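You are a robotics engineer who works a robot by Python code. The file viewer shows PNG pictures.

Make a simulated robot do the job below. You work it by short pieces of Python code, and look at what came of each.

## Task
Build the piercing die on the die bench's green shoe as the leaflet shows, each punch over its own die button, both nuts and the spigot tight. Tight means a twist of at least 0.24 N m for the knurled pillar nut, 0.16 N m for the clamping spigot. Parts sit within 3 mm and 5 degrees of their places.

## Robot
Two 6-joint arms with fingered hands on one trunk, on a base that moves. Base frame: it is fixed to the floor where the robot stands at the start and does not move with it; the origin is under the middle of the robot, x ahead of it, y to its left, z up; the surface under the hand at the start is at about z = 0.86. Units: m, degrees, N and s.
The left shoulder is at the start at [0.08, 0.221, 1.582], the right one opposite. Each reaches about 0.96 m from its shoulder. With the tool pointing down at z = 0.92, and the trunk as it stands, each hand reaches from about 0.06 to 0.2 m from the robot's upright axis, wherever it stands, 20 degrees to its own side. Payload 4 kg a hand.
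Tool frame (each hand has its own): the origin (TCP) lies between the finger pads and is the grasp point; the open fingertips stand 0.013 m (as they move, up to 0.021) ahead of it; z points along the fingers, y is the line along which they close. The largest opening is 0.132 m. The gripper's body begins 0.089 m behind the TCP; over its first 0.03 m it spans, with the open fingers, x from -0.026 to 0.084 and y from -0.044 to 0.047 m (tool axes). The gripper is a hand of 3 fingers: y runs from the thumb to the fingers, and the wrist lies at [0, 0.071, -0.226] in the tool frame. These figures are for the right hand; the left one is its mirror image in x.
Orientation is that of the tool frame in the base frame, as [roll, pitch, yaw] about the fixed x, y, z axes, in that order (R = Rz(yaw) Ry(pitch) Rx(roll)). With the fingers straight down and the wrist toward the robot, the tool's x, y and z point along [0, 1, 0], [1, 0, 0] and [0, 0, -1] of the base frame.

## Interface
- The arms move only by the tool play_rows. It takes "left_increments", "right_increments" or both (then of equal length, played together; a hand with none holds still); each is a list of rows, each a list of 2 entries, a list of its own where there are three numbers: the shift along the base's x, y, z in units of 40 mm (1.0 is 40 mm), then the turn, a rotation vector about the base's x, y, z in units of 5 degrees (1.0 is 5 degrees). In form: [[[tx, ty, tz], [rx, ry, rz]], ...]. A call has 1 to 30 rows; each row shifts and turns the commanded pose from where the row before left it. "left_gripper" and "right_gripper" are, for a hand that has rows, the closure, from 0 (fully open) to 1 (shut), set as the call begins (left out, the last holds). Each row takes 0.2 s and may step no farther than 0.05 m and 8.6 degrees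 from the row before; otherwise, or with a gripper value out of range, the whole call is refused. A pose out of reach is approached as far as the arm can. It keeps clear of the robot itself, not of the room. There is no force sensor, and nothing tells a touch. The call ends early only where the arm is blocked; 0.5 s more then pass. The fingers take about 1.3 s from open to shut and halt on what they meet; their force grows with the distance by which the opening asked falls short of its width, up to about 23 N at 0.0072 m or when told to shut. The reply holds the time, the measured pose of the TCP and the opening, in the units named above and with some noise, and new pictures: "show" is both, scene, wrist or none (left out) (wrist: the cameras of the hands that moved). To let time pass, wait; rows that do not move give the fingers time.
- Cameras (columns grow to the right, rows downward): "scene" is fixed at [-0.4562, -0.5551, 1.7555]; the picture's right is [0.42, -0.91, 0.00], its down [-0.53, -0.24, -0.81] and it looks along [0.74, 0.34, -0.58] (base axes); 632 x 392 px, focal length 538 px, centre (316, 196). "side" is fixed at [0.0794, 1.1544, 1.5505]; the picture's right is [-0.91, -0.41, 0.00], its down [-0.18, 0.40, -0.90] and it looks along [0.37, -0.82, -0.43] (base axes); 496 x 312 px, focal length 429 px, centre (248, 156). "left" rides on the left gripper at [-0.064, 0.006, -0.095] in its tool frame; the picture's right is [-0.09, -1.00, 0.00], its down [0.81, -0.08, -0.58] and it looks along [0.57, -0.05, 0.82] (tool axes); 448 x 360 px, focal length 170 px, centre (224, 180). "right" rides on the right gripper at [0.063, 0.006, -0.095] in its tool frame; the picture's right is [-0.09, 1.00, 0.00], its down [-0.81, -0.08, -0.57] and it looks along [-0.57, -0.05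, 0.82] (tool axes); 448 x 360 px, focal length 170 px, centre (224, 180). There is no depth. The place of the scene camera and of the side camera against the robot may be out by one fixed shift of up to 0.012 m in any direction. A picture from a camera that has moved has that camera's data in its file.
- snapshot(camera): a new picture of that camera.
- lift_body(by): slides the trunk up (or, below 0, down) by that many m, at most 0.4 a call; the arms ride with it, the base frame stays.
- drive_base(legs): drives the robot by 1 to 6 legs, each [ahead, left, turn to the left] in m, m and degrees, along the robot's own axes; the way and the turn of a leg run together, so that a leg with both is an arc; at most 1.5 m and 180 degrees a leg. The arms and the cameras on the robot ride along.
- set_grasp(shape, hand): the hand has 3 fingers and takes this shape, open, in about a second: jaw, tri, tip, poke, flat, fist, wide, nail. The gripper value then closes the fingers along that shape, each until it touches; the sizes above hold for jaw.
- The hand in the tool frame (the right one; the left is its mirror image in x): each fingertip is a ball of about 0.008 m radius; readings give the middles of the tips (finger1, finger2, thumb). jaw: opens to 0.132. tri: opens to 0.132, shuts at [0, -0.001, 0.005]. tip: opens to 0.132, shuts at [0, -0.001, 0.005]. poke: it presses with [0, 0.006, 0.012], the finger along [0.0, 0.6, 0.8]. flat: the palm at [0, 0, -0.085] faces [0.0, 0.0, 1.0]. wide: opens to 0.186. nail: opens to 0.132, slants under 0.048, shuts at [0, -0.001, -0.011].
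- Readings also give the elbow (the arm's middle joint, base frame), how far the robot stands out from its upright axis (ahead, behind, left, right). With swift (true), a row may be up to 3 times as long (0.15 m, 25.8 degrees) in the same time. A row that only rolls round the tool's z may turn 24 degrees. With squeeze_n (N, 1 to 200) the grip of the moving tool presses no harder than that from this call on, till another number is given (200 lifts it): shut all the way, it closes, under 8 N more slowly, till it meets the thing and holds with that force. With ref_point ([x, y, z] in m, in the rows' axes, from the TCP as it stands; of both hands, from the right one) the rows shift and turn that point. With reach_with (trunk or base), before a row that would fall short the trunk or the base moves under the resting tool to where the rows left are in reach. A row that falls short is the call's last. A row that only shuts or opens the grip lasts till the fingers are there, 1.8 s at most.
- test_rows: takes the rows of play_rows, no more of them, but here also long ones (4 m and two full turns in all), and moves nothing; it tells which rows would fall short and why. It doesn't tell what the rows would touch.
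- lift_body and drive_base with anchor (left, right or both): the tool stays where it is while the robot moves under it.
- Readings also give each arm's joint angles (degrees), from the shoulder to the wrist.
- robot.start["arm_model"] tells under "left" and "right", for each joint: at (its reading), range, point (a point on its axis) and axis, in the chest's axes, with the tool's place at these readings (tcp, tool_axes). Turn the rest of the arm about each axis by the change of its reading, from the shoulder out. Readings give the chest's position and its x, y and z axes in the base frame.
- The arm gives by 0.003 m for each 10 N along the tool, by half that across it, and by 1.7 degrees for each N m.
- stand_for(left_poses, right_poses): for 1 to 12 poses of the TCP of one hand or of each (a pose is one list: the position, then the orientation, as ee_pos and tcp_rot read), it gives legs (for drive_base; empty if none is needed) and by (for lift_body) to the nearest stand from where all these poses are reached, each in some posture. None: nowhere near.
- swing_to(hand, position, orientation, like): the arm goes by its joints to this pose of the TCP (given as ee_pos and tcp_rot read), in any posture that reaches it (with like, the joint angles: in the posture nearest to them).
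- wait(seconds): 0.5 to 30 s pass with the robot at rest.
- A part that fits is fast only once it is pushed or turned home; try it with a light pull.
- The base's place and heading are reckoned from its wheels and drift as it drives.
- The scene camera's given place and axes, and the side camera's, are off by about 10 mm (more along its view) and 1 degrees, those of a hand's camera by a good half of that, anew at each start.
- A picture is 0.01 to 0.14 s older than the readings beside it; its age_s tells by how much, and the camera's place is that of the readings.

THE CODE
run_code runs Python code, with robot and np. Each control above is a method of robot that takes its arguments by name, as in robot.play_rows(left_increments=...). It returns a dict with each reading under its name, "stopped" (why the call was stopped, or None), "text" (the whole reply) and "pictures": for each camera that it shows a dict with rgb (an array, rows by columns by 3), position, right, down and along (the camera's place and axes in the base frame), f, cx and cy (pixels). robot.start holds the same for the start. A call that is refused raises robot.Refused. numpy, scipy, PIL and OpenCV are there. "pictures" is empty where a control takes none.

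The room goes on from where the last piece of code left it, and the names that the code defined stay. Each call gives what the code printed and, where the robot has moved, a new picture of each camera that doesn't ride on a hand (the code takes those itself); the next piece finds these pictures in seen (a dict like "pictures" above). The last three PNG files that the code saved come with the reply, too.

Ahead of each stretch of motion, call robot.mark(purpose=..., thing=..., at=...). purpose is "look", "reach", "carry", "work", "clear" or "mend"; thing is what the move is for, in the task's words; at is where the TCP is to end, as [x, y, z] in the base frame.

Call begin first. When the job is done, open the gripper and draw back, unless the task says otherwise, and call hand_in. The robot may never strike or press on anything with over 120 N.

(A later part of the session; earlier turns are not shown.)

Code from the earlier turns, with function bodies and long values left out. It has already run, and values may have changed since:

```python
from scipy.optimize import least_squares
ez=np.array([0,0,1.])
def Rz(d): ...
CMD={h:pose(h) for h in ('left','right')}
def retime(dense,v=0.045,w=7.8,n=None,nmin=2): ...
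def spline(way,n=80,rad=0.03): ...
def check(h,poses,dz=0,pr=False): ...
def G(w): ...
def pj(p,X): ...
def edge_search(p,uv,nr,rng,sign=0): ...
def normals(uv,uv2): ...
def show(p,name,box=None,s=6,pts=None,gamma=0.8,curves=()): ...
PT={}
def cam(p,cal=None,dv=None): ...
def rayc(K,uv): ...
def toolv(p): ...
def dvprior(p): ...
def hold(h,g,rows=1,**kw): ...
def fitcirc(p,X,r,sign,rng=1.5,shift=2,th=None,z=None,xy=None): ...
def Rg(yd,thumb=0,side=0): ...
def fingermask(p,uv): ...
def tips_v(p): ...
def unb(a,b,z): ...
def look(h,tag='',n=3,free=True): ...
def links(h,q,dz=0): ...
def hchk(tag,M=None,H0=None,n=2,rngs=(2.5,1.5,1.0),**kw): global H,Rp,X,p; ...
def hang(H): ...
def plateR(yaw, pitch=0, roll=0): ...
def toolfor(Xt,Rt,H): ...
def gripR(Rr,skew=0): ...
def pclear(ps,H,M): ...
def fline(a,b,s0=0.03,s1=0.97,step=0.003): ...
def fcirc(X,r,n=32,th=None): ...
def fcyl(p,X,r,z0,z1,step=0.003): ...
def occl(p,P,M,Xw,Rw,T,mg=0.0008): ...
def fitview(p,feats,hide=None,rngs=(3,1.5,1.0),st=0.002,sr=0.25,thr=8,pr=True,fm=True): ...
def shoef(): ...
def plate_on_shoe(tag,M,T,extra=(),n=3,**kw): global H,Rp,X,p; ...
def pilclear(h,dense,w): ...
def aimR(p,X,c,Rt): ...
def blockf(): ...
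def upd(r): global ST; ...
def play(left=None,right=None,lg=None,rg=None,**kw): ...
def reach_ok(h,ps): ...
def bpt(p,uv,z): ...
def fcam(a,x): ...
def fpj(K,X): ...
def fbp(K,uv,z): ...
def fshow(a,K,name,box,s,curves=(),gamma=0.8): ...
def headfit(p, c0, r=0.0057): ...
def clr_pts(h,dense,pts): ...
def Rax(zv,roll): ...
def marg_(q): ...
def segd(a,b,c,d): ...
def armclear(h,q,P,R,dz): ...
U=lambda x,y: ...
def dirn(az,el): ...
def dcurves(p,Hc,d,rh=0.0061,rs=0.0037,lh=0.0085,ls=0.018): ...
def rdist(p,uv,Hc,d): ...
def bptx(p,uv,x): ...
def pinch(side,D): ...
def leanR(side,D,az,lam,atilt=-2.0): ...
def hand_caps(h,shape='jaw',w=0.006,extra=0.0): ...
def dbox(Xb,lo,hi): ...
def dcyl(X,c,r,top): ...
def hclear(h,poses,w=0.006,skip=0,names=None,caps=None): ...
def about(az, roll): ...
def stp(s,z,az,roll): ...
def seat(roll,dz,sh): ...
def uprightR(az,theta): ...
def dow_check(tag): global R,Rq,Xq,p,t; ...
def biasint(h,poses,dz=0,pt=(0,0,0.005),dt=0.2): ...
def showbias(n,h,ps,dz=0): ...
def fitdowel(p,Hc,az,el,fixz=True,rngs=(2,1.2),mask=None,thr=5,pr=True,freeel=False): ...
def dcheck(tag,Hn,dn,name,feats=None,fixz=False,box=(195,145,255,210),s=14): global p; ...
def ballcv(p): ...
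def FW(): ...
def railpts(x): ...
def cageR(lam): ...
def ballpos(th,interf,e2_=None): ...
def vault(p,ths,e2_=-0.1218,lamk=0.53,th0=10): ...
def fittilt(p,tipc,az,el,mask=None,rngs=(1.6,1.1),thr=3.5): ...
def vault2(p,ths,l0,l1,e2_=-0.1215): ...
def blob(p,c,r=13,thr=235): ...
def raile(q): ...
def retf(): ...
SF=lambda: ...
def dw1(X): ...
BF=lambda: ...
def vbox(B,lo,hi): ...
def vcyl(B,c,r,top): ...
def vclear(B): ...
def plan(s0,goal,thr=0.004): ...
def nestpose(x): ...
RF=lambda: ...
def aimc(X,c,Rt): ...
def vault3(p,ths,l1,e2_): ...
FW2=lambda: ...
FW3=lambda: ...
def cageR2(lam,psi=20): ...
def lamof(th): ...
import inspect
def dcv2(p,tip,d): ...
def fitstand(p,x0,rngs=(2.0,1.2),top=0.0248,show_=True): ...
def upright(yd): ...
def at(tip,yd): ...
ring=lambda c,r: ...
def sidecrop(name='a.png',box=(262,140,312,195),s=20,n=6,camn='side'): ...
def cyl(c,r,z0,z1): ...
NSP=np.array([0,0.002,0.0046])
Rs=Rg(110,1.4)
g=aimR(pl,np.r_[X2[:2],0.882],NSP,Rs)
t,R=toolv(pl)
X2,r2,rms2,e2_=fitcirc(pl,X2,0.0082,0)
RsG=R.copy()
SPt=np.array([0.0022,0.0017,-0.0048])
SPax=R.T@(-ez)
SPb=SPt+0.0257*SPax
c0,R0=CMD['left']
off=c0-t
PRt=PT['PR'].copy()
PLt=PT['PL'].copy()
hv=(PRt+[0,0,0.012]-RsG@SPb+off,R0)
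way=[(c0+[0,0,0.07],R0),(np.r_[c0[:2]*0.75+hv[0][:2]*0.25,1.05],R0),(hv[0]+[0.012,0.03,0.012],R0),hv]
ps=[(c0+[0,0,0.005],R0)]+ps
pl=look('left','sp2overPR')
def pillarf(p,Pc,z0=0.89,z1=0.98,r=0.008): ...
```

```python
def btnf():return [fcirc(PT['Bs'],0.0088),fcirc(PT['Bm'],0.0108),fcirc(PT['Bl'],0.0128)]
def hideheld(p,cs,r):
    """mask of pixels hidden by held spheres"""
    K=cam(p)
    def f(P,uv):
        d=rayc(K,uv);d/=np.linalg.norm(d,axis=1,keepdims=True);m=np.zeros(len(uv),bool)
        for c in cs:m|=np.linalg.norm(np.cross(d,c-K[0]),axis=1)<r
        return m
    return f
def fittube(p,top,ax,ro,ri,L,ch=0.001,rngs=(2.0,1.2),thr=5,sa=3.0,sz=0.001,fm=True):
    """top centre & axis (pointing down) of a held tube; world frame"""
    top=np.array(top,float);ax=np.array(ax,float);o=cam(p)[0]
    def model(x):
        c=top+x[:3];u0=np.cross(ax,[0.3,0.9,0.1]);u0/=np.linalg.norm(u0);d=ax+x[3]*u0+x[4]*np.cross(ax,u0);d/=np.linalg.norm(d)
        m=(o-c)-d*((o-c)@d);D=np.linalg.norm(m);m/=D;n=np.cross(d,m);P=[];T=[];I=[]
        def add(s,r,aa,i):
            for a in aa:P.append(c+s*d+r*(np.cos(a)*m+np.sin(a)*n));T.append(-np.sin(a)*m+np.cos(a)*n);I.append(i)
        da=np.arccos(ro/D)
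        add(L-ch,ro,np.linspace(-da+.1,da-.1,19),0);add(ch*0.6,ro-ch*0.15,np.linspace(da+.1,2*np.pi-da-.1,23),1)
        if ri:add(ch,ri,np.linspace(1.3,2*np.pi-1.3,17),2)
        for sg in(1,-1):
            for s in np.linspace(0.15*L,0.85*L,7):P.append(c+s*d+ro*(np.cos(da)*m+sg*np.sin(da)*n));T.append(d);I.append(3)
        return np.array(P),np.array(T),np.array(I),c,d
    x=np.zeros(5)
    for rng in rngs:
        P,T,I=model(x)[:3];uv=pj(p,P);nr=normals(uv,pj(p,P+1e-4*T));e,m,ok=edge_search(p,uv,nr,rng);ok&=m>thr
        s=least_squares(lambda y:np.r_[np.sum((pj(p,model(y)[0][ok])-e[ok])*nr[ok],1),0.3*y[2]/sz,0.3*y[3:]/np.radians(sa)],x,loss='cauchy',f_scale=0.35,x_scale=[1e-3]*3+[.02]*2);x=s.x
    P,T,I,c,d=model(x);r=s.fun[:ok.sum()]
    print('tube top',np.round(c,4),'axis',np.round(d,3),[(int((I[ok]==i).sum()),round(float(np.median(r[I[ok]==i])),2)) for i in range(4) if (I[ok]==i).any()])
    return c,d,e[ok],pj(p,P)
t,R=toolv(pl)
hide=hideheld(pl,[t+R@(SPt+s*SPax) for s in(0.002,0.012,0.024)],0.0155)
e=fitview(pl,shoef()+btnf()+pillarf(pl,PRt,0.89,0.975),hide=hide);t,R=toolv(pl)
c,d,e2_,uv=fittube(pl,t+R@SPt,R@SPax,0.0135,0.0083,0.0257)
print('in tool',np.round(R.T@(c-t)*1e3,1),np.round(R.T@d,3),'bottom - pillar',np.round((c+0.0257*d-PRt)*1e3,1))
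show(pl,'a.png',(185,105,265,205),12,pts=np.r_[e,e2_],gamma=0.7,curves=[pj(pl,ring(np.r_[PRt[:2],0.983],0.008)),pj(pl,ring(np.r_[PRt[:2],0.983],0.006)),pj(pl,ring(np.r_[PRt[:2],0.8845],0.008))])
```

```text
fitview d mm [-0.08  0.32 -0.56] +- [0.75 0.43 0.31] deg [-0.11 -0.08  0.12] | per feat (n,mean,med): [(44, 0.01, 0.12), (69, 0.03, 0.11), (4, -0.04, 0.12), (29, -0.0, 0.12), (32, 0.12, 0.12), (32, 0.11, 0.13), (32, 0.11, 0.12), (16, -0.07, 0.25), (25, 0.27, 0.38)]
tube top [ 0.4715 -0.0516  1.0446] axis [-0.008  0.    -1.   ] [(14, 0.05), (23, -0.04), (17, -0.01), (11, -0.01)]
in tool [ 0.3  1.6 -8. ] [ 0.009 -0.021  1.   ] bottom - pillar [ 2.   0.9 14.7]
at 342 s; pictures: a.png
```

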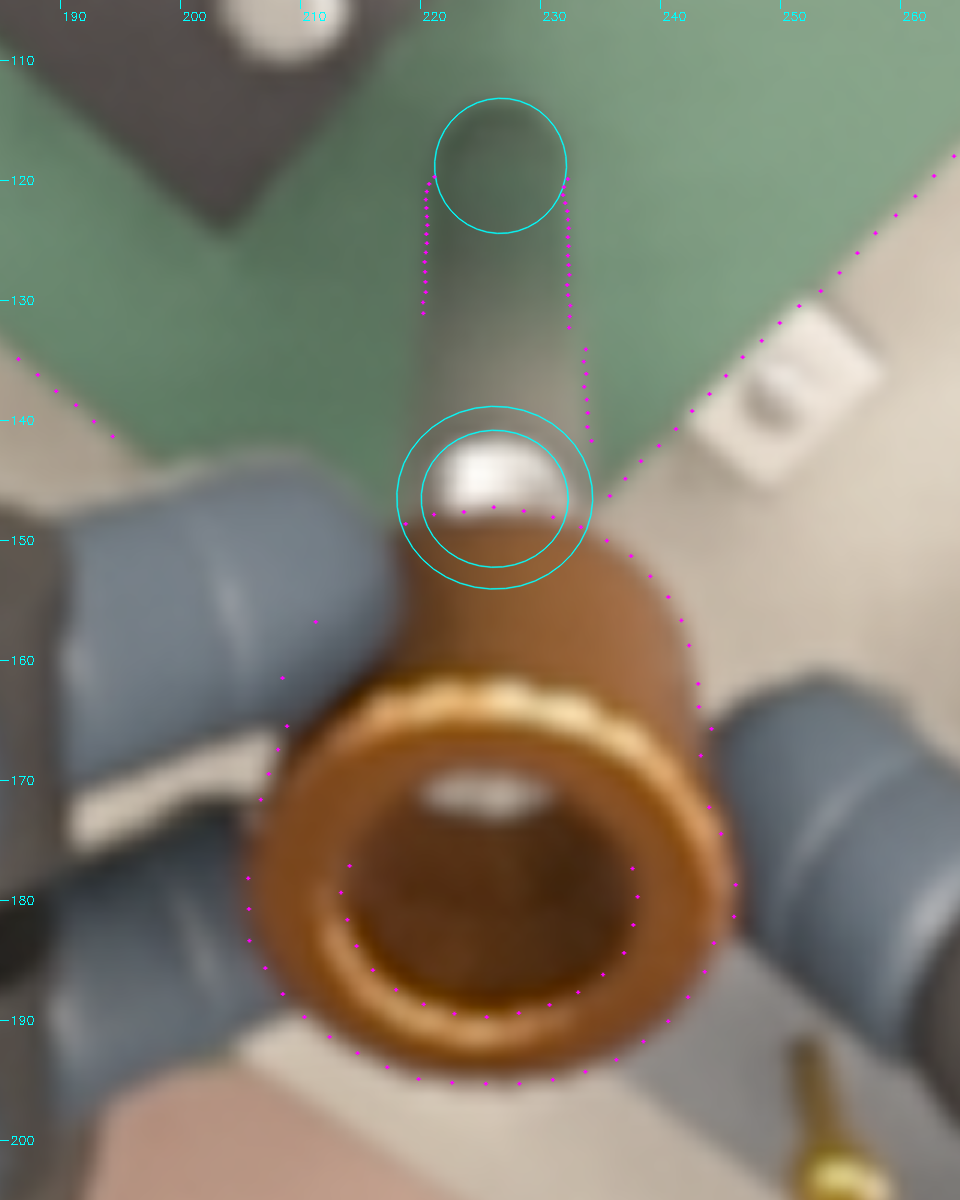

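```python
A=sidecrop('a.png',(272,112,308,172),s=18,n=10)
sp=robot.snapshot(camera='side')['pictures']['side']
def sproj(X):
    d=np.array(X)-np.array(sp['position']);z=d@np.array(sp['along']);return np.array([sp['cx']+sp['f']*(d@np.array(sp['right']))/z,sp['cy']+sp['f']*(d@np.array(sp['down']))/z])
for z in(0.9,0.95,0.98,1.0,1.02,1.03):print(z,np.round(sproj(np.r_[PRt[:2],z]),2))
np.set_printoptions(linewidth=250)
print('    ',np.arange(282,299))
for v in range(126,162,2):print(v,np.round(A[v,282:299].mean(1)).astype(int))
c,d,e2_,uv=fittube(pl,t+R@SPt,R@SPax,0.0140,0.0084,0.0257)
print('in tool',np.round(R.T@(c-t)*1e3,1),np.round(R.T@d,3),'bottom - pillar',np.round((c+0.0257*d-PRt)*1e3,1))
```

```text
0.9 [289.56 168.03]
0.95 [290.2  154.39]
0.98 [290.6 146. ]
1.0 [290.87 140.32]
1.02 [291.14 134.57]
1.03 [291.27 131.66]
     [282 283 284 285 286 287 288 289 290 291 292 293 294 295 296 297 298]
126 [216 219 140  91  78  69  53  48  75  76  83  81  77  63  99 202 209]
128 [217 224 105  44  63  52  39  44  78  71  58  72  80  64  96 206 211]
130 [223 229 112  36  35  34  32  19  29  55  41  33  26  43 133 229 221]
132 [135 155 103  75  66  57  39  25  31  46  75  79  70 122 237 230 226]
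134 [ 68  89 143 177 180 167 118  95  96  93 110 128 115 118 103 107 117]
136 [154 164 169 172 175 183 189 164 164 177 188 185 176 175 173 170 170]
138 [146 155 165 170 172 175 162  81  69  80 155 186 181 178 175 174 184]
140 [137 156 164 168 178 182 168 145  88  85 178 193 187 187 186 184 186]
142 [ 52  94 116 125 147 171 169 173 122  85 157 189 184 182 181 181 184]
144 [ 77  67  40  33  46  82 135 139  95  69 113 186 185 183 184 185 185]
146 [176 170 169 187 169 132 132 121  89  67 113 190 190 188 189 190 190]
148 [180 180 191 192 195 178 122 103  85  77 138 194 194 192 192 192 194]
150 [194 198 198 202 204 164 113  99  82  88 166 196 190 188 191 190 192]
152 [200 201 202 206 208 160 108  95  80  96 182 198 194 192 191 191 192]
154 [202 201 201 207 208 143  98  97  80  97 186 200 195 195 194 193 193]
156 [206 208 208 211 211 143 103  96  79 100 192 200 196 194 194 195 195]
158 [205 207 209 214 215 124  94  91  76 106 207 204 201 201 203 200 199]
160 [213 211 210 215 218 118  88  88  77 113 212 211 204 205 204 203 201]
tube top [ 0.4693 -0.0526  1.0415] axis [ 0.018  0.015 -1.   ] [(13, 0.02), (23, 0.05), (17, -0.08), (11, 0.06)]
in tool [ 2.7  1.4 -4.9] [-0.02  -0.016  1.   ] bottom - pillar [ 0.4  0.3 11.6]
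at 342 s; pictures: a.png
```

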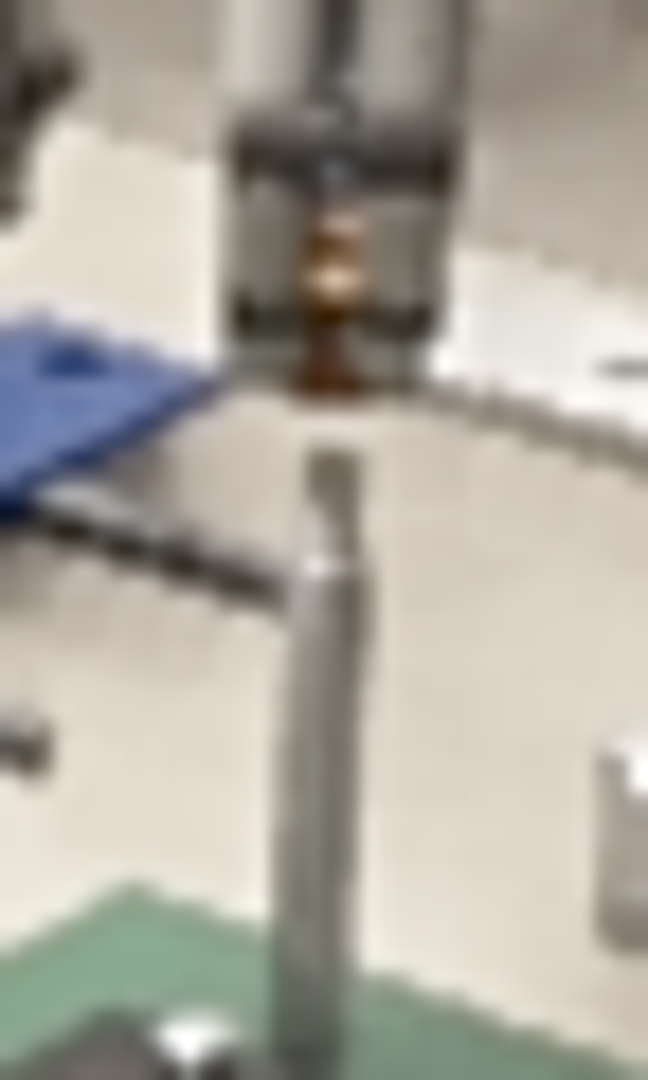

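```python
SPt=R.T@(c-t);SPax2=R.T@d
c0,R0=CMD['left'];dxy=np.array([-0.0003,-0.0002,0])
ps=[(c0+dxy+[0,0,-z],R0) for z in(0.008,0.018,0.027,0.032,0.036,0.041)]
assert reach_ok('left',ps);play(left=ps)
pl=look('left','sp2on');t,R=toolv(pl)
c,d,e2_,uv=fittube(pl,t+R@SPt,R@SPax,0.0140,0,0.0257)
print('in tool',np.round(R.T@(c-t)*1e3,1),np.round(R.T@d,3))
show(pl,'a.png',(185,105,265,205),10,pts=e2_,gamma=0.7)
```

```text
left t=343.7 pos [ 0.4715 -0.0538  0.9957] err mm [ 0.4 -1.1  1. ] deg [-0.13  0.13 -0.07] w 0.021 q [-30.2   6.5  91.9  25.4 -69.  136.8] chest z 1.5808
view 166 left tool [ 0.4721 -0.0538  0.9956] ydir 109.71 tilt 1.54 off cmd mm [ 1.03 -1.07  0.96] deg [-0.09  0.14 -0.05]
tube top [ 0.469  -0.0533  1.    ] axis [-0.004 -0.007 -1.   ] [(14, -0.0), (22, 0.01), (9, 0.17)]
in tool [ 2.8  1.6 -4.3] [ 0.006 -0.032  0.999]
at 344 s; pictures: scene, side, a.png
```

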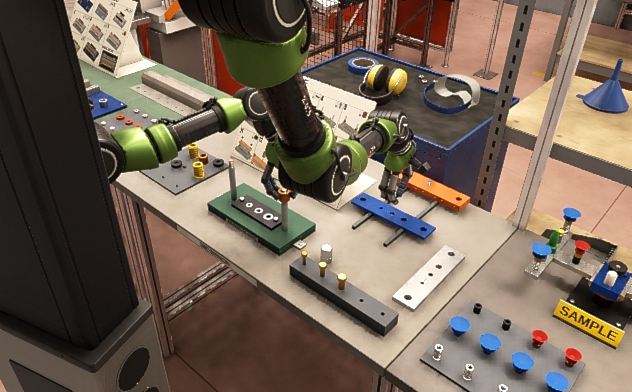

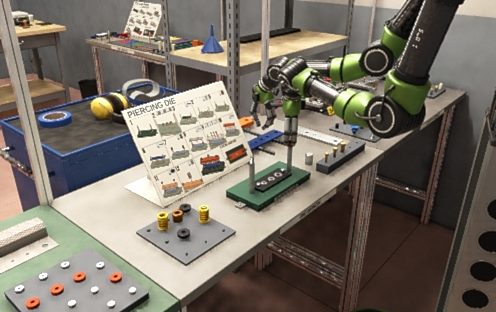

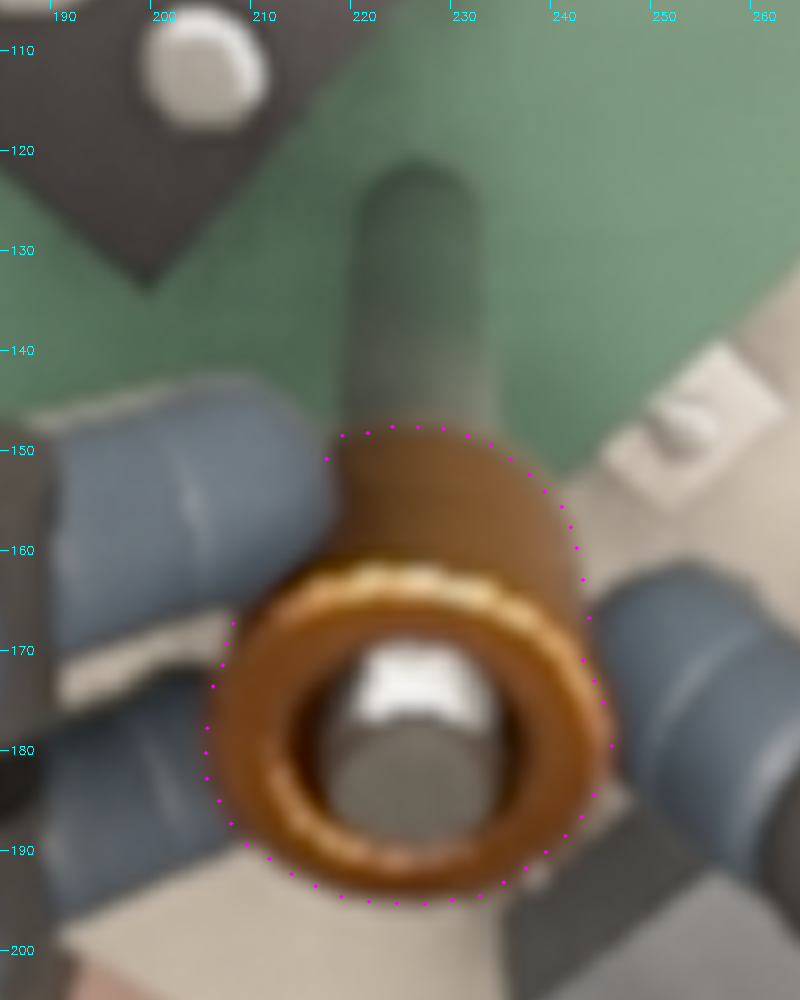

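```python
c0,R0=CMD['left'];lowz=0.926
ps=retime(spline([CMD['left'],(np.r_[c0[:2]+[0.0002,0.0003],lowz],R0)]),0.025,7.8)
assert reach_ok('left',ps);play(left=ps)
pl=look('left','sp2low',n=1,free=False);show(pl,'a.png',(165,105,285,225),7,gamma=0.7)
robot.mark(purpose='clear',thing='brown spacer',at=[float(c0[0]+0.03),float(c0[1]+0.02),1.03])
hold('left',G(0.032),squeeze_n=200)
pl=look('left','sp2rel',n=1);show(pl,'b.png',(165,105,285,225),7,gamma=0.7)
c0,R0=CMD['left'];Rs=Rg(158,1.4)
g1=np.r_[PT['sp1'][:2],0.8815]-Rs@NSP
way=[(c0+[0.002,0.001,0.06],R0),(c0+[0.03,0.012,0.105],R0),(np.array([0.555,0.13,1.045]),Rg(130,1.4)),(np.array([0.645,0.30,0.99]),Rg(155,1.4)),(g1+[0,0,0.05],Rs),(g1+[0,0,0.022],Rs)]
ps=retime(spline([CMD['left']]+way,rad=0.03),0.045,7.8)
print(len(ps),reach_ok('left',ps),check('left',ps),hclear('left',ps,w=0.032,names=['PL','PR','leaf','spr1','spr2','sp1','nut2']))
```

```text
left t=345.2 pos [ 0.4715 -0.053   0.9281] err mm [ 0.2 -0.6  2.1] deg [-0.16  0.22 -0.07] w 0.021 q [-30.2   7.3  79.5  28.  -58.6 131.1] chest z 1.5808
view 167 left tool [ 0.4717 -0.0535  0.9278] ydir 109.71 tilt 1.53 off cmd mm [ 0.41 -1.15  1.8 ] deg [-0.11  0.17 -0.06]
left t=346.4 pos [ 0.4718 -0.0528  0.9278] err mm [ 0.5 -0.4  1.8] deg [-0.03  0.16 -0.07] w 0.0331 q [-30.2   7.3  79.4  28.  -58.5 131. ] chest z 1.5808
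view 168 left tool [ 0.472  -0.0532  0.9274] ydir 109.72 tilt 1.57 off cmd mm [ 0.71 -0.84  1.44] deg [-0.04  0.12 -0.05]
15 True 36.04215121601004 {'sp1': (np.float64(8.4), 0), 'PR': (np.float64(8.5), 0), 'spr1': (np.float64(17.7), 18), 'spr2': (np.float64(23.0), 4), 'nut2': (np.float64(25.9), 36), 'PL': (np.float64(26.6), 0)}
at 346 s; pictures: scene, side, a.png, b.png
```

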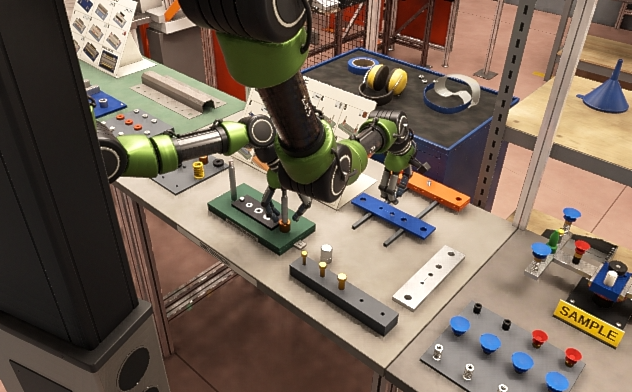

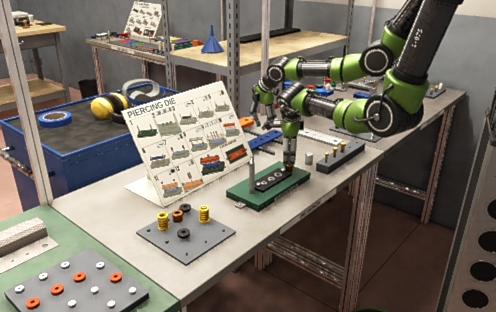

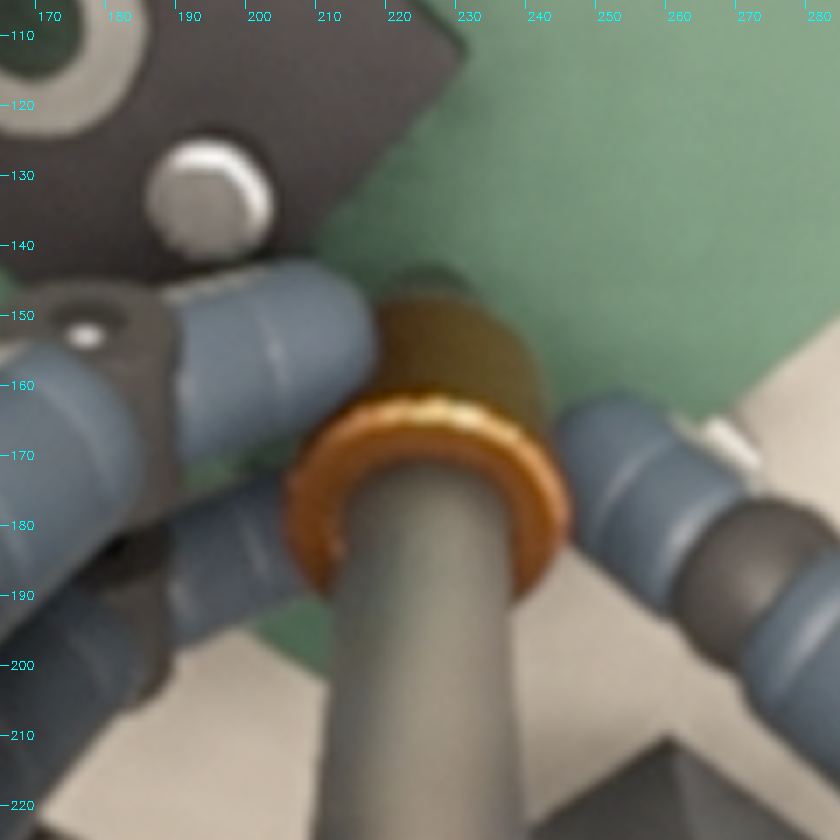

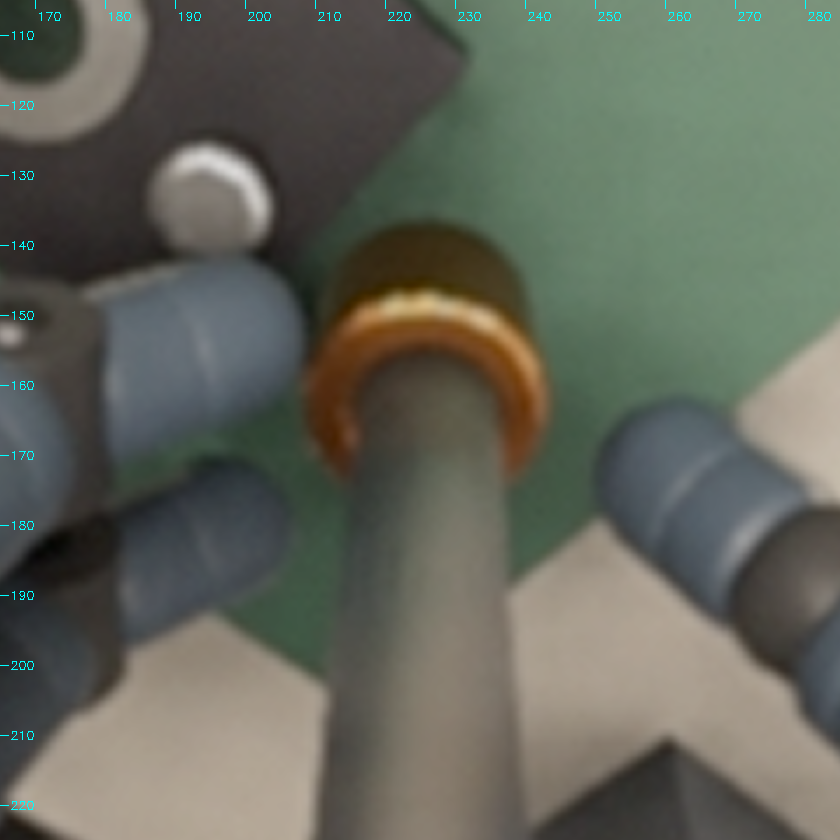

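```python
fitview(pl,shoef()+btnf()+pillarf(pl,PRt,0.92,0.975),hide=hideheld(pl,[np.r_[PRt[:2],z] for z in(.89,.9,.91)],0.0145))
c,d,e2_,uv=fittube(pl,np.r_[PRt[:2],0.9102],-ez,0.0140,0,0.0257,sz=0.003)
robot.mark(purpose='reach',thing='brown spacer',at=[float(x) for x in g1])
play(left=ps,lg=G(0.032))
pl=look('left','sp1hov')
X2,r2,rms2,e2_=fitcirc(pl,PT['sp1'],0.0082,0);print(X2,r2,rms2,PT['sp1'])
show(pl,'a.png',(150,90,300,220),7,pts=e2_,gamma=0.7)
```

```text
fitview d mm [-0.61  0.56 -0.89] +- [0.32 0.23 0.14] deg [-0.18 -0.11  0.16] | per feat (n,mean,med): [(33, 0.02, 0.1), (39, 0.05, 0.12), (22, -0.05, 0.01), (24, 0.06, 0.26), (32, 0.09, 0.28), (32, 0.06, 0.23), (7, -0.35, 0.4), (12, 0.21, 0.24)]
tube top [ 0.4692 -0.0526  0.9086] axis [-0.013  0.018 -1.   ] [(18, 0.0), (13, 0.03), (6, -0.18)]
left t=350.7 pos [0.6634 0.3214 0.9088] err mm [-0.  -1.1  0.8] deg [-0.17 -0.15 -0.4 ] w 0.0331 q [ 13.7  29.5  43.9  31.7 -44.8 126.9] chest z 1.5796
view 169 left tool [0.6645 0.321  0.9085] ydir 157.71 tilt 1.13 off cmd mm [ 1.08 -1.48  0.46] deg [-0.21 -0.21 -0.29]
[0.6627 0.3227 0.8916] 0.008256431968462524 0.16360286849114147 [0.6614 0.3233 0.8916]
at 351 s; pictures: scene, side, a.png
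```

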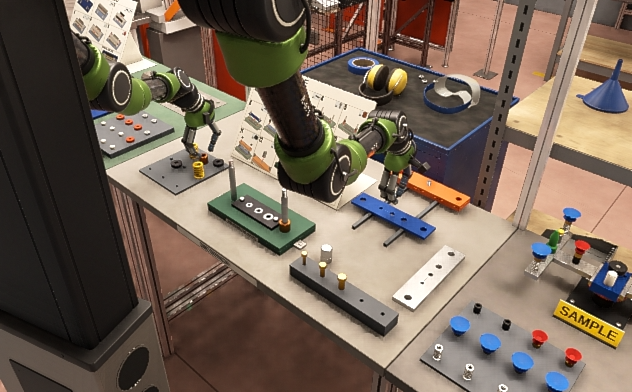

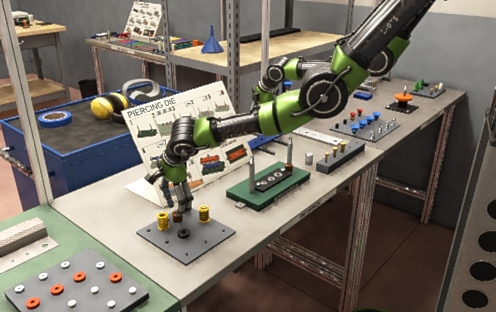

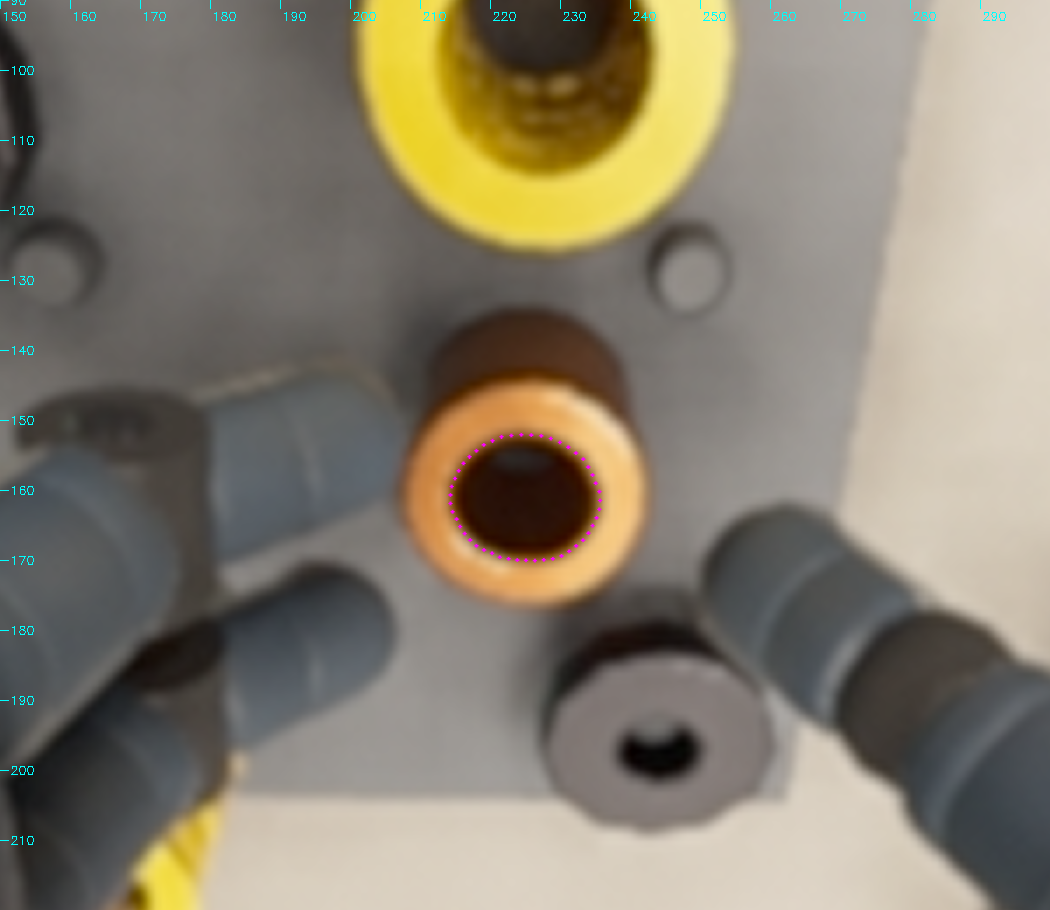

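```python
Rs=Rg(158,1.4)
g=aimR(pl,np.r_[X2[:2],0.882],NSP+[0.0015,0,0],Rs);c0=CMD['left'][0]
play(left=[((c0+g[0])/2+[0,0,0.001],g[1]),(g[0]+[0,0,0.003],g[1]),g])
robot.mark(purpose='carry',thing='brown spacer',at=[float(PLt[0]),float(PLt[1]),0.926])
hold('left',1.0,squeeze_n=10)
pl=look('left','sp1grip');t,R=toolv(pl)
c,d,e2_,uv=fittube(pl,np.r_[X2[:2],0.8916],-ez,0.0140,0.0084,0.0257,sa=1)
SPt=R.T@(c-t);SPax=R.T@(-ez);SPb=SPt+0.0257*SPax;print('in tool',np.round(SPt*1e3,1),[np.round(R.T@(c_-t)*1e3,1) for c_ in tips_v(pl)])
c0,R0=CMD['left'];off=c0-t;dy=-12
hv=(PLt+[0,0,0.012]-Rz(dy)@R@SPb+off,Rz(dy)@R0)
way=[(c0+[0,0,0.07],R0),(np.r_[c0[:2]*0.6+hv[0][:2]*0.4,1.045],Rz(dy*0.5)@R0),(hv[0]+[0.02,0.028,0.012],hv[1]),hv]
ps=[(c0+[0,0,0.005],R0)]+retime(spline([CMD['left']]+way,rad=0.04),0.04,7.8)
print(len(ps),check('left',ps+[(hv[0]-[0,0,0.11],hv[1])]),hclear('left',ps[3:],w=0.022,names=['PL','PR','leaf','spr1','spr2']))
assert reach_ok('left',ps)
for q in ps[:6]:print(np.round(q[0],4))
```

```text
left t=351.8 pos [0.6648 0.3232 0.8872] err mm [ 0.7 -1.6  1.1] deg [-0.1   0.06 -0.09] w 0.0331 q [ 13.6  33.5  32.9  35.  -38.9 122.2] chest z 1.5796
left t=353.6 pos [0.665  0.3231 0.887 ] err mm [ 0.9 -1.7  0.9] deg [-0.1   0.06 -0.09] w 0.0216 q [ 13.6  33.5  32.8  35.  -38.9 122.2] chest z 1.5796
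view 170 left tool [0.6653 0.3232 0.8872] ydir 158.22 tilt 1.70 off cmd mm [ 1.23 -1.58  1.14] deg [-0.1   0.07 -0.08]
tube top [0.6635 0.3207 0.8912] axis [ 0.005  0.03  -1.   ] [(11, -0.06), (23, 0.16), (17, -0.19), (7, -0.46)]
in tool [ 3.   0.9 -4. ] [array([-11.7,  16.6,   3.9]), array([11.4, 17.7,  5.3]), array([ -0. , -17.5,   3.7])]
12 18.728427628457553 {'PL': (np.float64(21.4), 36)}
[0.6641 0.3248 0.8911]
[0.6641 0.3248 0.8996]
[0.6641 0.3247 0.9267]
[0.6578 0.316  0.9611]
[0.6438 0.2967 0.9886]
[0.6282 0.275  1.0135]
at 354 s; pictures: scene, side
```

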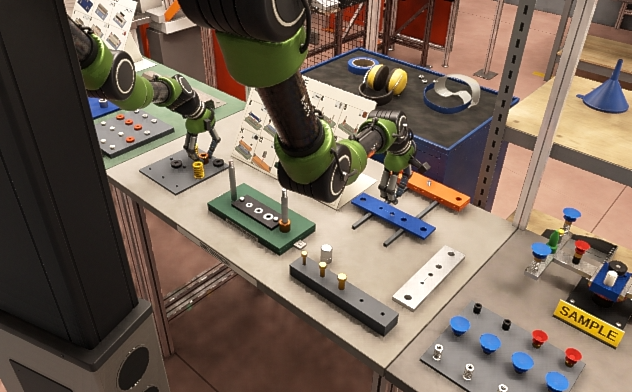

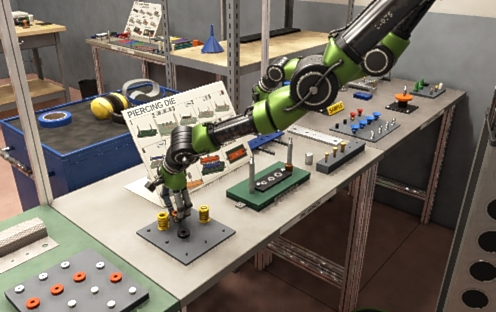

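```python
play(left=ps)
pl=look('left','sp1overPL');t,R=toolv(pl)
hide=hideheld(pl,[t+R@(SPt+s*SPax) for s in(0.002,0.012,0.024)],0.0155)
e=fitview(pl,shoef()+btnf()+pillarf(pl,PLt,0.89,0.975),hide=hide);t,R=toolv(pl)
c,d,e2_,uv=fittube(pl,t+R@SPt,R@SPax,0.0140,0.0084,0.0257)
print('in tool',np.round(R.T@(c-t)*1e3,1),np.round(R.T@d,3),'bottom - pillar',np.round((c+0.0257*d-PLt)*1e3,1))
show(pl,'a.png',(185,105,265,205),10,pts=np.r_[e,e2_],gamma=0.7,curves=[pj(pl,ring(np.r_[PLt[:2],0.983],0.008)),pj(pl,ring(np.r_[PLt[:2],0.983],0.006)),pj(pl,ring(np.r_[PLt[:2],0.8845],0.008))])
```

```text
left t=357.1 pos [0.5242 0.1303 1.0368] err mm [-0.9 -2.  -0. ] deg [ 0.02 -0.11 -0.09] w 0.0212 q [ -8.1   2.3 104.   16.4 -71.5 153.7] chest z 1.5789
view 171 left tool [0.525  0.1305 1.0367] ydir 146.21 tilt 1.72 off cmd mm [-0.14 -1.8  -0.14] deg [ 0.07 -0.01 -0.09]
fitview d mm [-1.61 -2.87 -0.44] +- [0.5  0.57 0.69] deg [ 0.   -0.21 -0.21] | per feat (n,mean,med): [(46, 0.33, 0.39), (47, -0.08, 0.12), (40, 0.1, 0.19), (37, -0.03, 0.11), (11, 0.43, 0.49), (26, -0.01, 0.12), (22, -0.07, 0.19)]
tube top [0.5211 0.1261 1.0403] axis [ 0.047  0.017 -0.999] [(14, -0.01), (22, 0.08), (17, -0.25), (10, -0.03)]
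in tool [ 2.8  1.2 -4.2] [-0.035 -0.056  0.998] bottom - pillar [-1.8 -2.2 10.4]
at 357 s; pictures: scene, side, a.png
```

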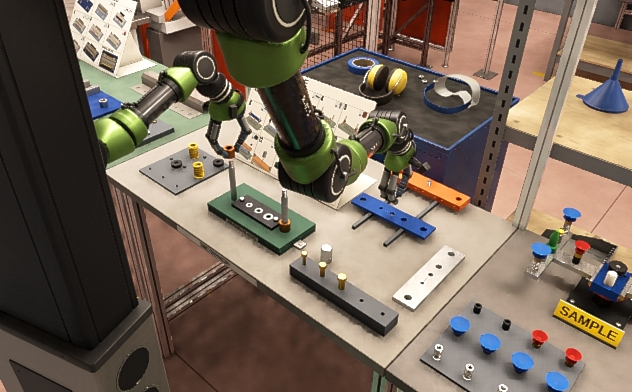

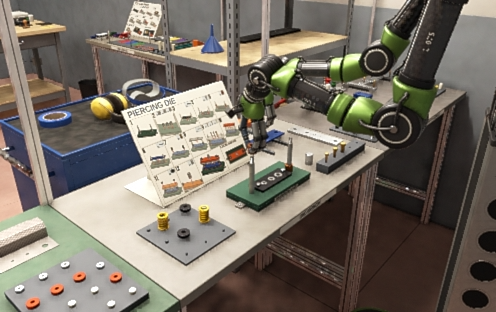

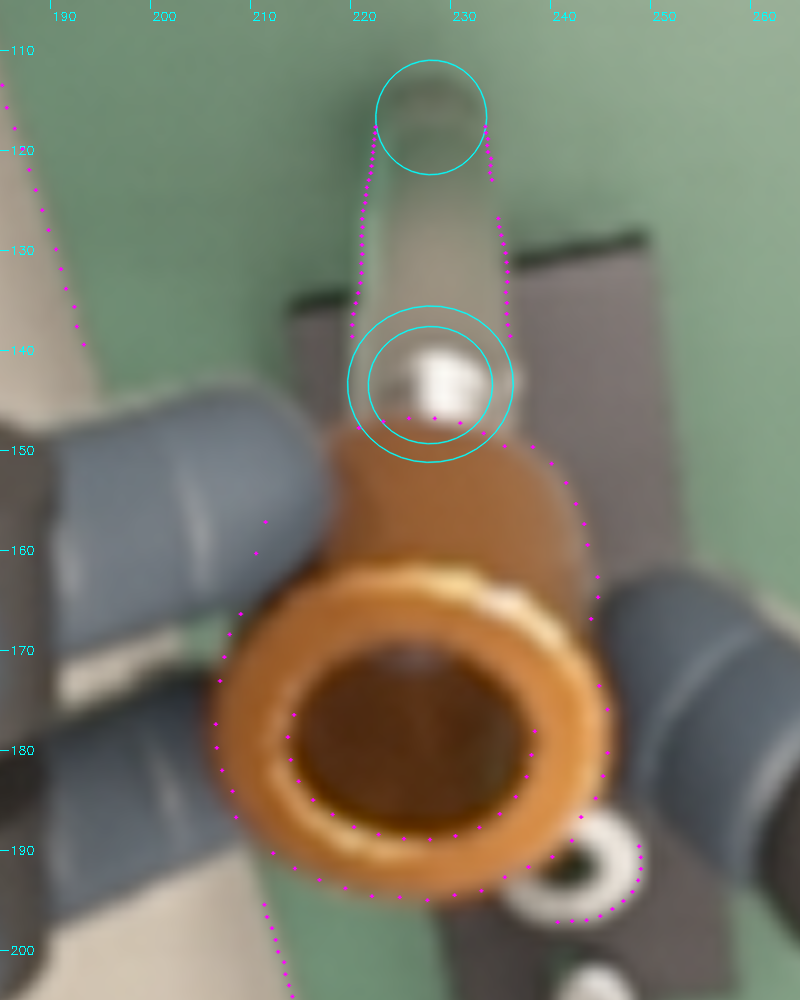

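```python
def basearc(p,Pc,z,r=0.008):
    o=cam(p)[0];a0=np.degrees(np.arctan2(*(o-Pc)[1::-1]));return fcirc(np.r_[Pc[:2],z],r,th=a0+np.linspace(-70,70,11))
pl['dv']=dvprior(pl)
e=fitview(pl,shoef()+btnf()+pillarf(pl,PLt,0.89,0.975),hide=hide,rngs=(1.5,1.2,1.0));t,R=toolv(pl)
show(pl,'b.png',(130,40,330,280),5,pts=e,gamma=0.7,curves=[pj(pl,f[0]) for f in shoef()+retf()]+[pj(pl,ring(np.r_[PLt[:2],0.983],0.006)),pj(pl,ring(np.r_[PLt[:2],0.8845],0.008))])
c,d,e2_,uv=fittube(pl,t+R@SPt,R@SPax,0.0140,0.0084,0.0257)
print('in tool',np.round(R.T@(c-t)*1e3,1),np.round(R.T@d,3),'bottom - pillar',np.round((c+0.0257*d-PLt)*1e3,1))
A=sidecrop('a.png',(234,122,272,182),s=16,n=10)
```

```text
fitview d mm [ 0.11 -0.15  0.37] +- [0.56 0.55 0.65] deg [-0.12 -0.01 -0.18] | per feat (n,mean,med): [(45, 0.03, 0.13), (47, -0.01, 0.11), (28, -0.03, 0.01), (37, 0.09, 0.13), (15, 0.25, 0.25), (26, 0.37, 0.37), (23, -0.32, 0.37)]
tube top [0.5225 0.1286 1.0414] axis [ 0.043  0.015 -0.999] [(14, -0.01), (22, 0.08), (17, -0.25), (10, -0.03)]
in tool [ 2.8  1.2 -4.2] [-0.035 -0.056  0.998] bottom - pillar [-0.4  0.3 11.5]
at 357 s; pictures: b.png, a.png
```

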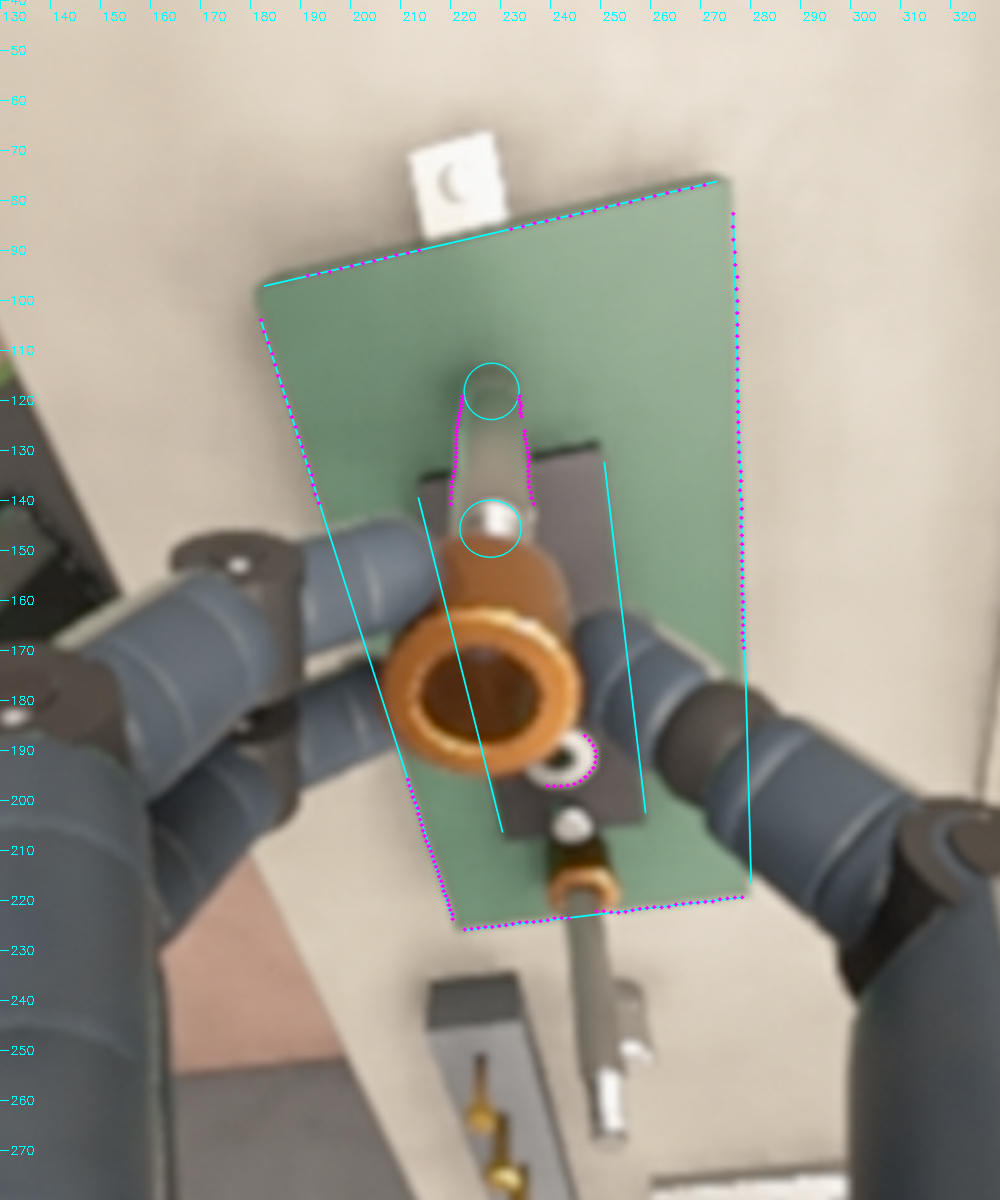

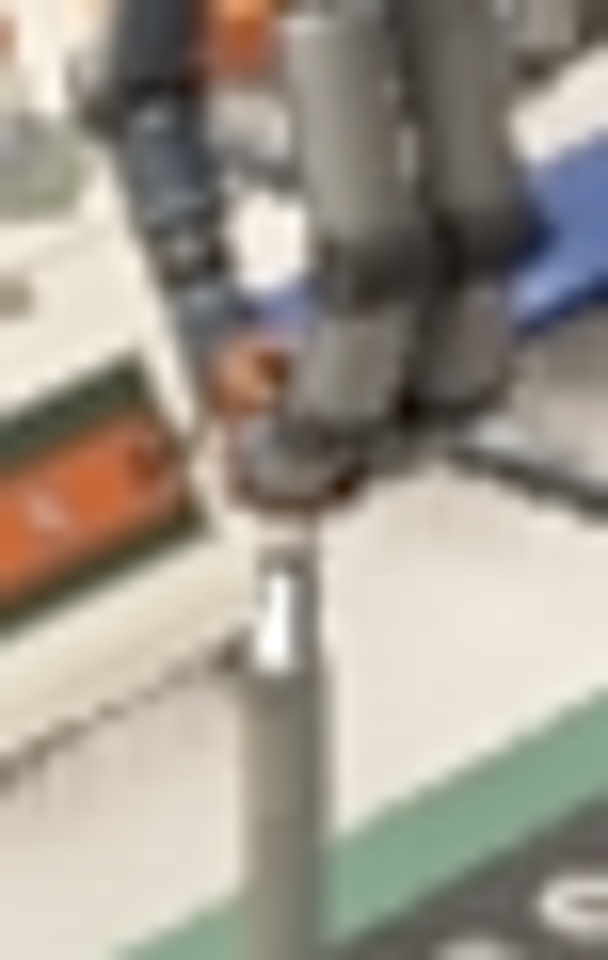

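```python
SPt=R.T@(c-t)
c0,R0=CMD['left'];dxy=np.array([0.0009,-0.0001,0])
ps=[(c0+dxy+[0,0,-z],R0) for z in(0.008,0.018,0.027,0.032,0.037,0.043)]
assert reach_ok('left',ps);play(left=ps)
pl=look('left','sp1on',n=1);t,R=toolv(pl)
c,d,e2_,uv=fittube(pl,t+R@SPt,R@SPax,0.0140,0,0.0257)
slip=(R.T@(c-t)-SPt)[2];sag=t[2]-CMD['left'][0][2];print('slip',slip,'sag',sag)
show(pl,'a.png',(185,105,265,205),8,pts=e2_,gamma=0.7)
if abs(slip)<0.002 and sag<0.0028:
    c0,R0=CMD['left']
    ps=retime(spline([CMD['left'],(np.r_[c0[:2],0.926],R0)]),0.025,7.8)
    assert reach_ok('left',ps);play(left=ps)
    robot.mark(purpose='clear',thing='brown spacer',at=[0.58,0.26,1.0])
    hold('left',G(0.034),squeeze_n=200)
    pl=look('left','sp1rel');show(pl,'b.png',(165,105,285,225),7,gamma=0.7)
    fitview(pl,shoef()+btnf()+pillarf(pl,PLt,0.92,0.975),hide=hideheld(pl,[np.r_[PLt[:2],z] for z in(.89,.9,.91)],0.0145),rngs=(2,1.2,1))
    fittube(pl,np.r_[PLt[:2],0.9095],-ez,0.0140,0,0.0257,sz=0.003)
```

```text
left t=358.8 pos [0.5264 0.1305 0.9946] err mm [ 0.4 -1.7  0.8] deg [-0.06 -0.05 -0.19] w 0.0212 q [ -8.    1.8  97.4  17.4 -64.8 151.3] chest z 1.5789
view 172 left tool [0.5266 0.1304 0.9947] ydir 146.08 tilt 1.67 off cmd mm [ 0.61 -1.84  0.86] deg [ 0.02 -0.03 -0.21]
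tube top [0.5243 0.1289 0.9988] axis [ 0.024 -0.027 -0.999] [(12, 0.07), (19, -0.01), (10, -0.02)]
slip 0.00014144834007015234 sag 0.0008605690422404111
left t=360.2 pos [0.5273 0.1314 0.9278] err mm [ 1.3 -0.8  1.8] deg [ 0.14  0.06 -0.39] w 0.0211 q [ -8.    2.5  85.4  19.5 -54.1 147.2] chest z 1.5815
left t=361.4 pos [0.5264 0.1307 0.9277] err mm [ 0.4 -1.5  1.7] deg [ 0.05  0.11 -0.39] w 0.0345 q [ -8.    2.4  85.4  19.5 -53.9 147.1] chest z 1.58
view 173 left tool [0.5272 0.1304 0.9275] ydir 145.95 tilt 1.76 off cmd mm [ 1.13 -1.79  1.48] deg [ 0.05  0.06 -0.34]
fitview d mm [-1.13  0.32 -0.25] +- [0.16 0.17 0.31] deg [-0.   -0.19 -0.02] | per feat (n,mean,med): [(25, 0.06, 0.16), (45, 0.09, 0.12), (35, 0.01, 0.14), (27, -0.01, 0.12), (14, 0.26, 0.22), (16, 0.31, 0.33), (19, 0.12, 0.17), (13, 0.02, 0.1), (12, 0.2, 0.39)]
tube top [0.5225 0.1255 0.9064] axis [ 0.016  0.098 -0.995] [(19, -0.01), (13, 0.05), (11, -0.19)]
at 361 s; pictures: scene, side, a.png, b.png
```

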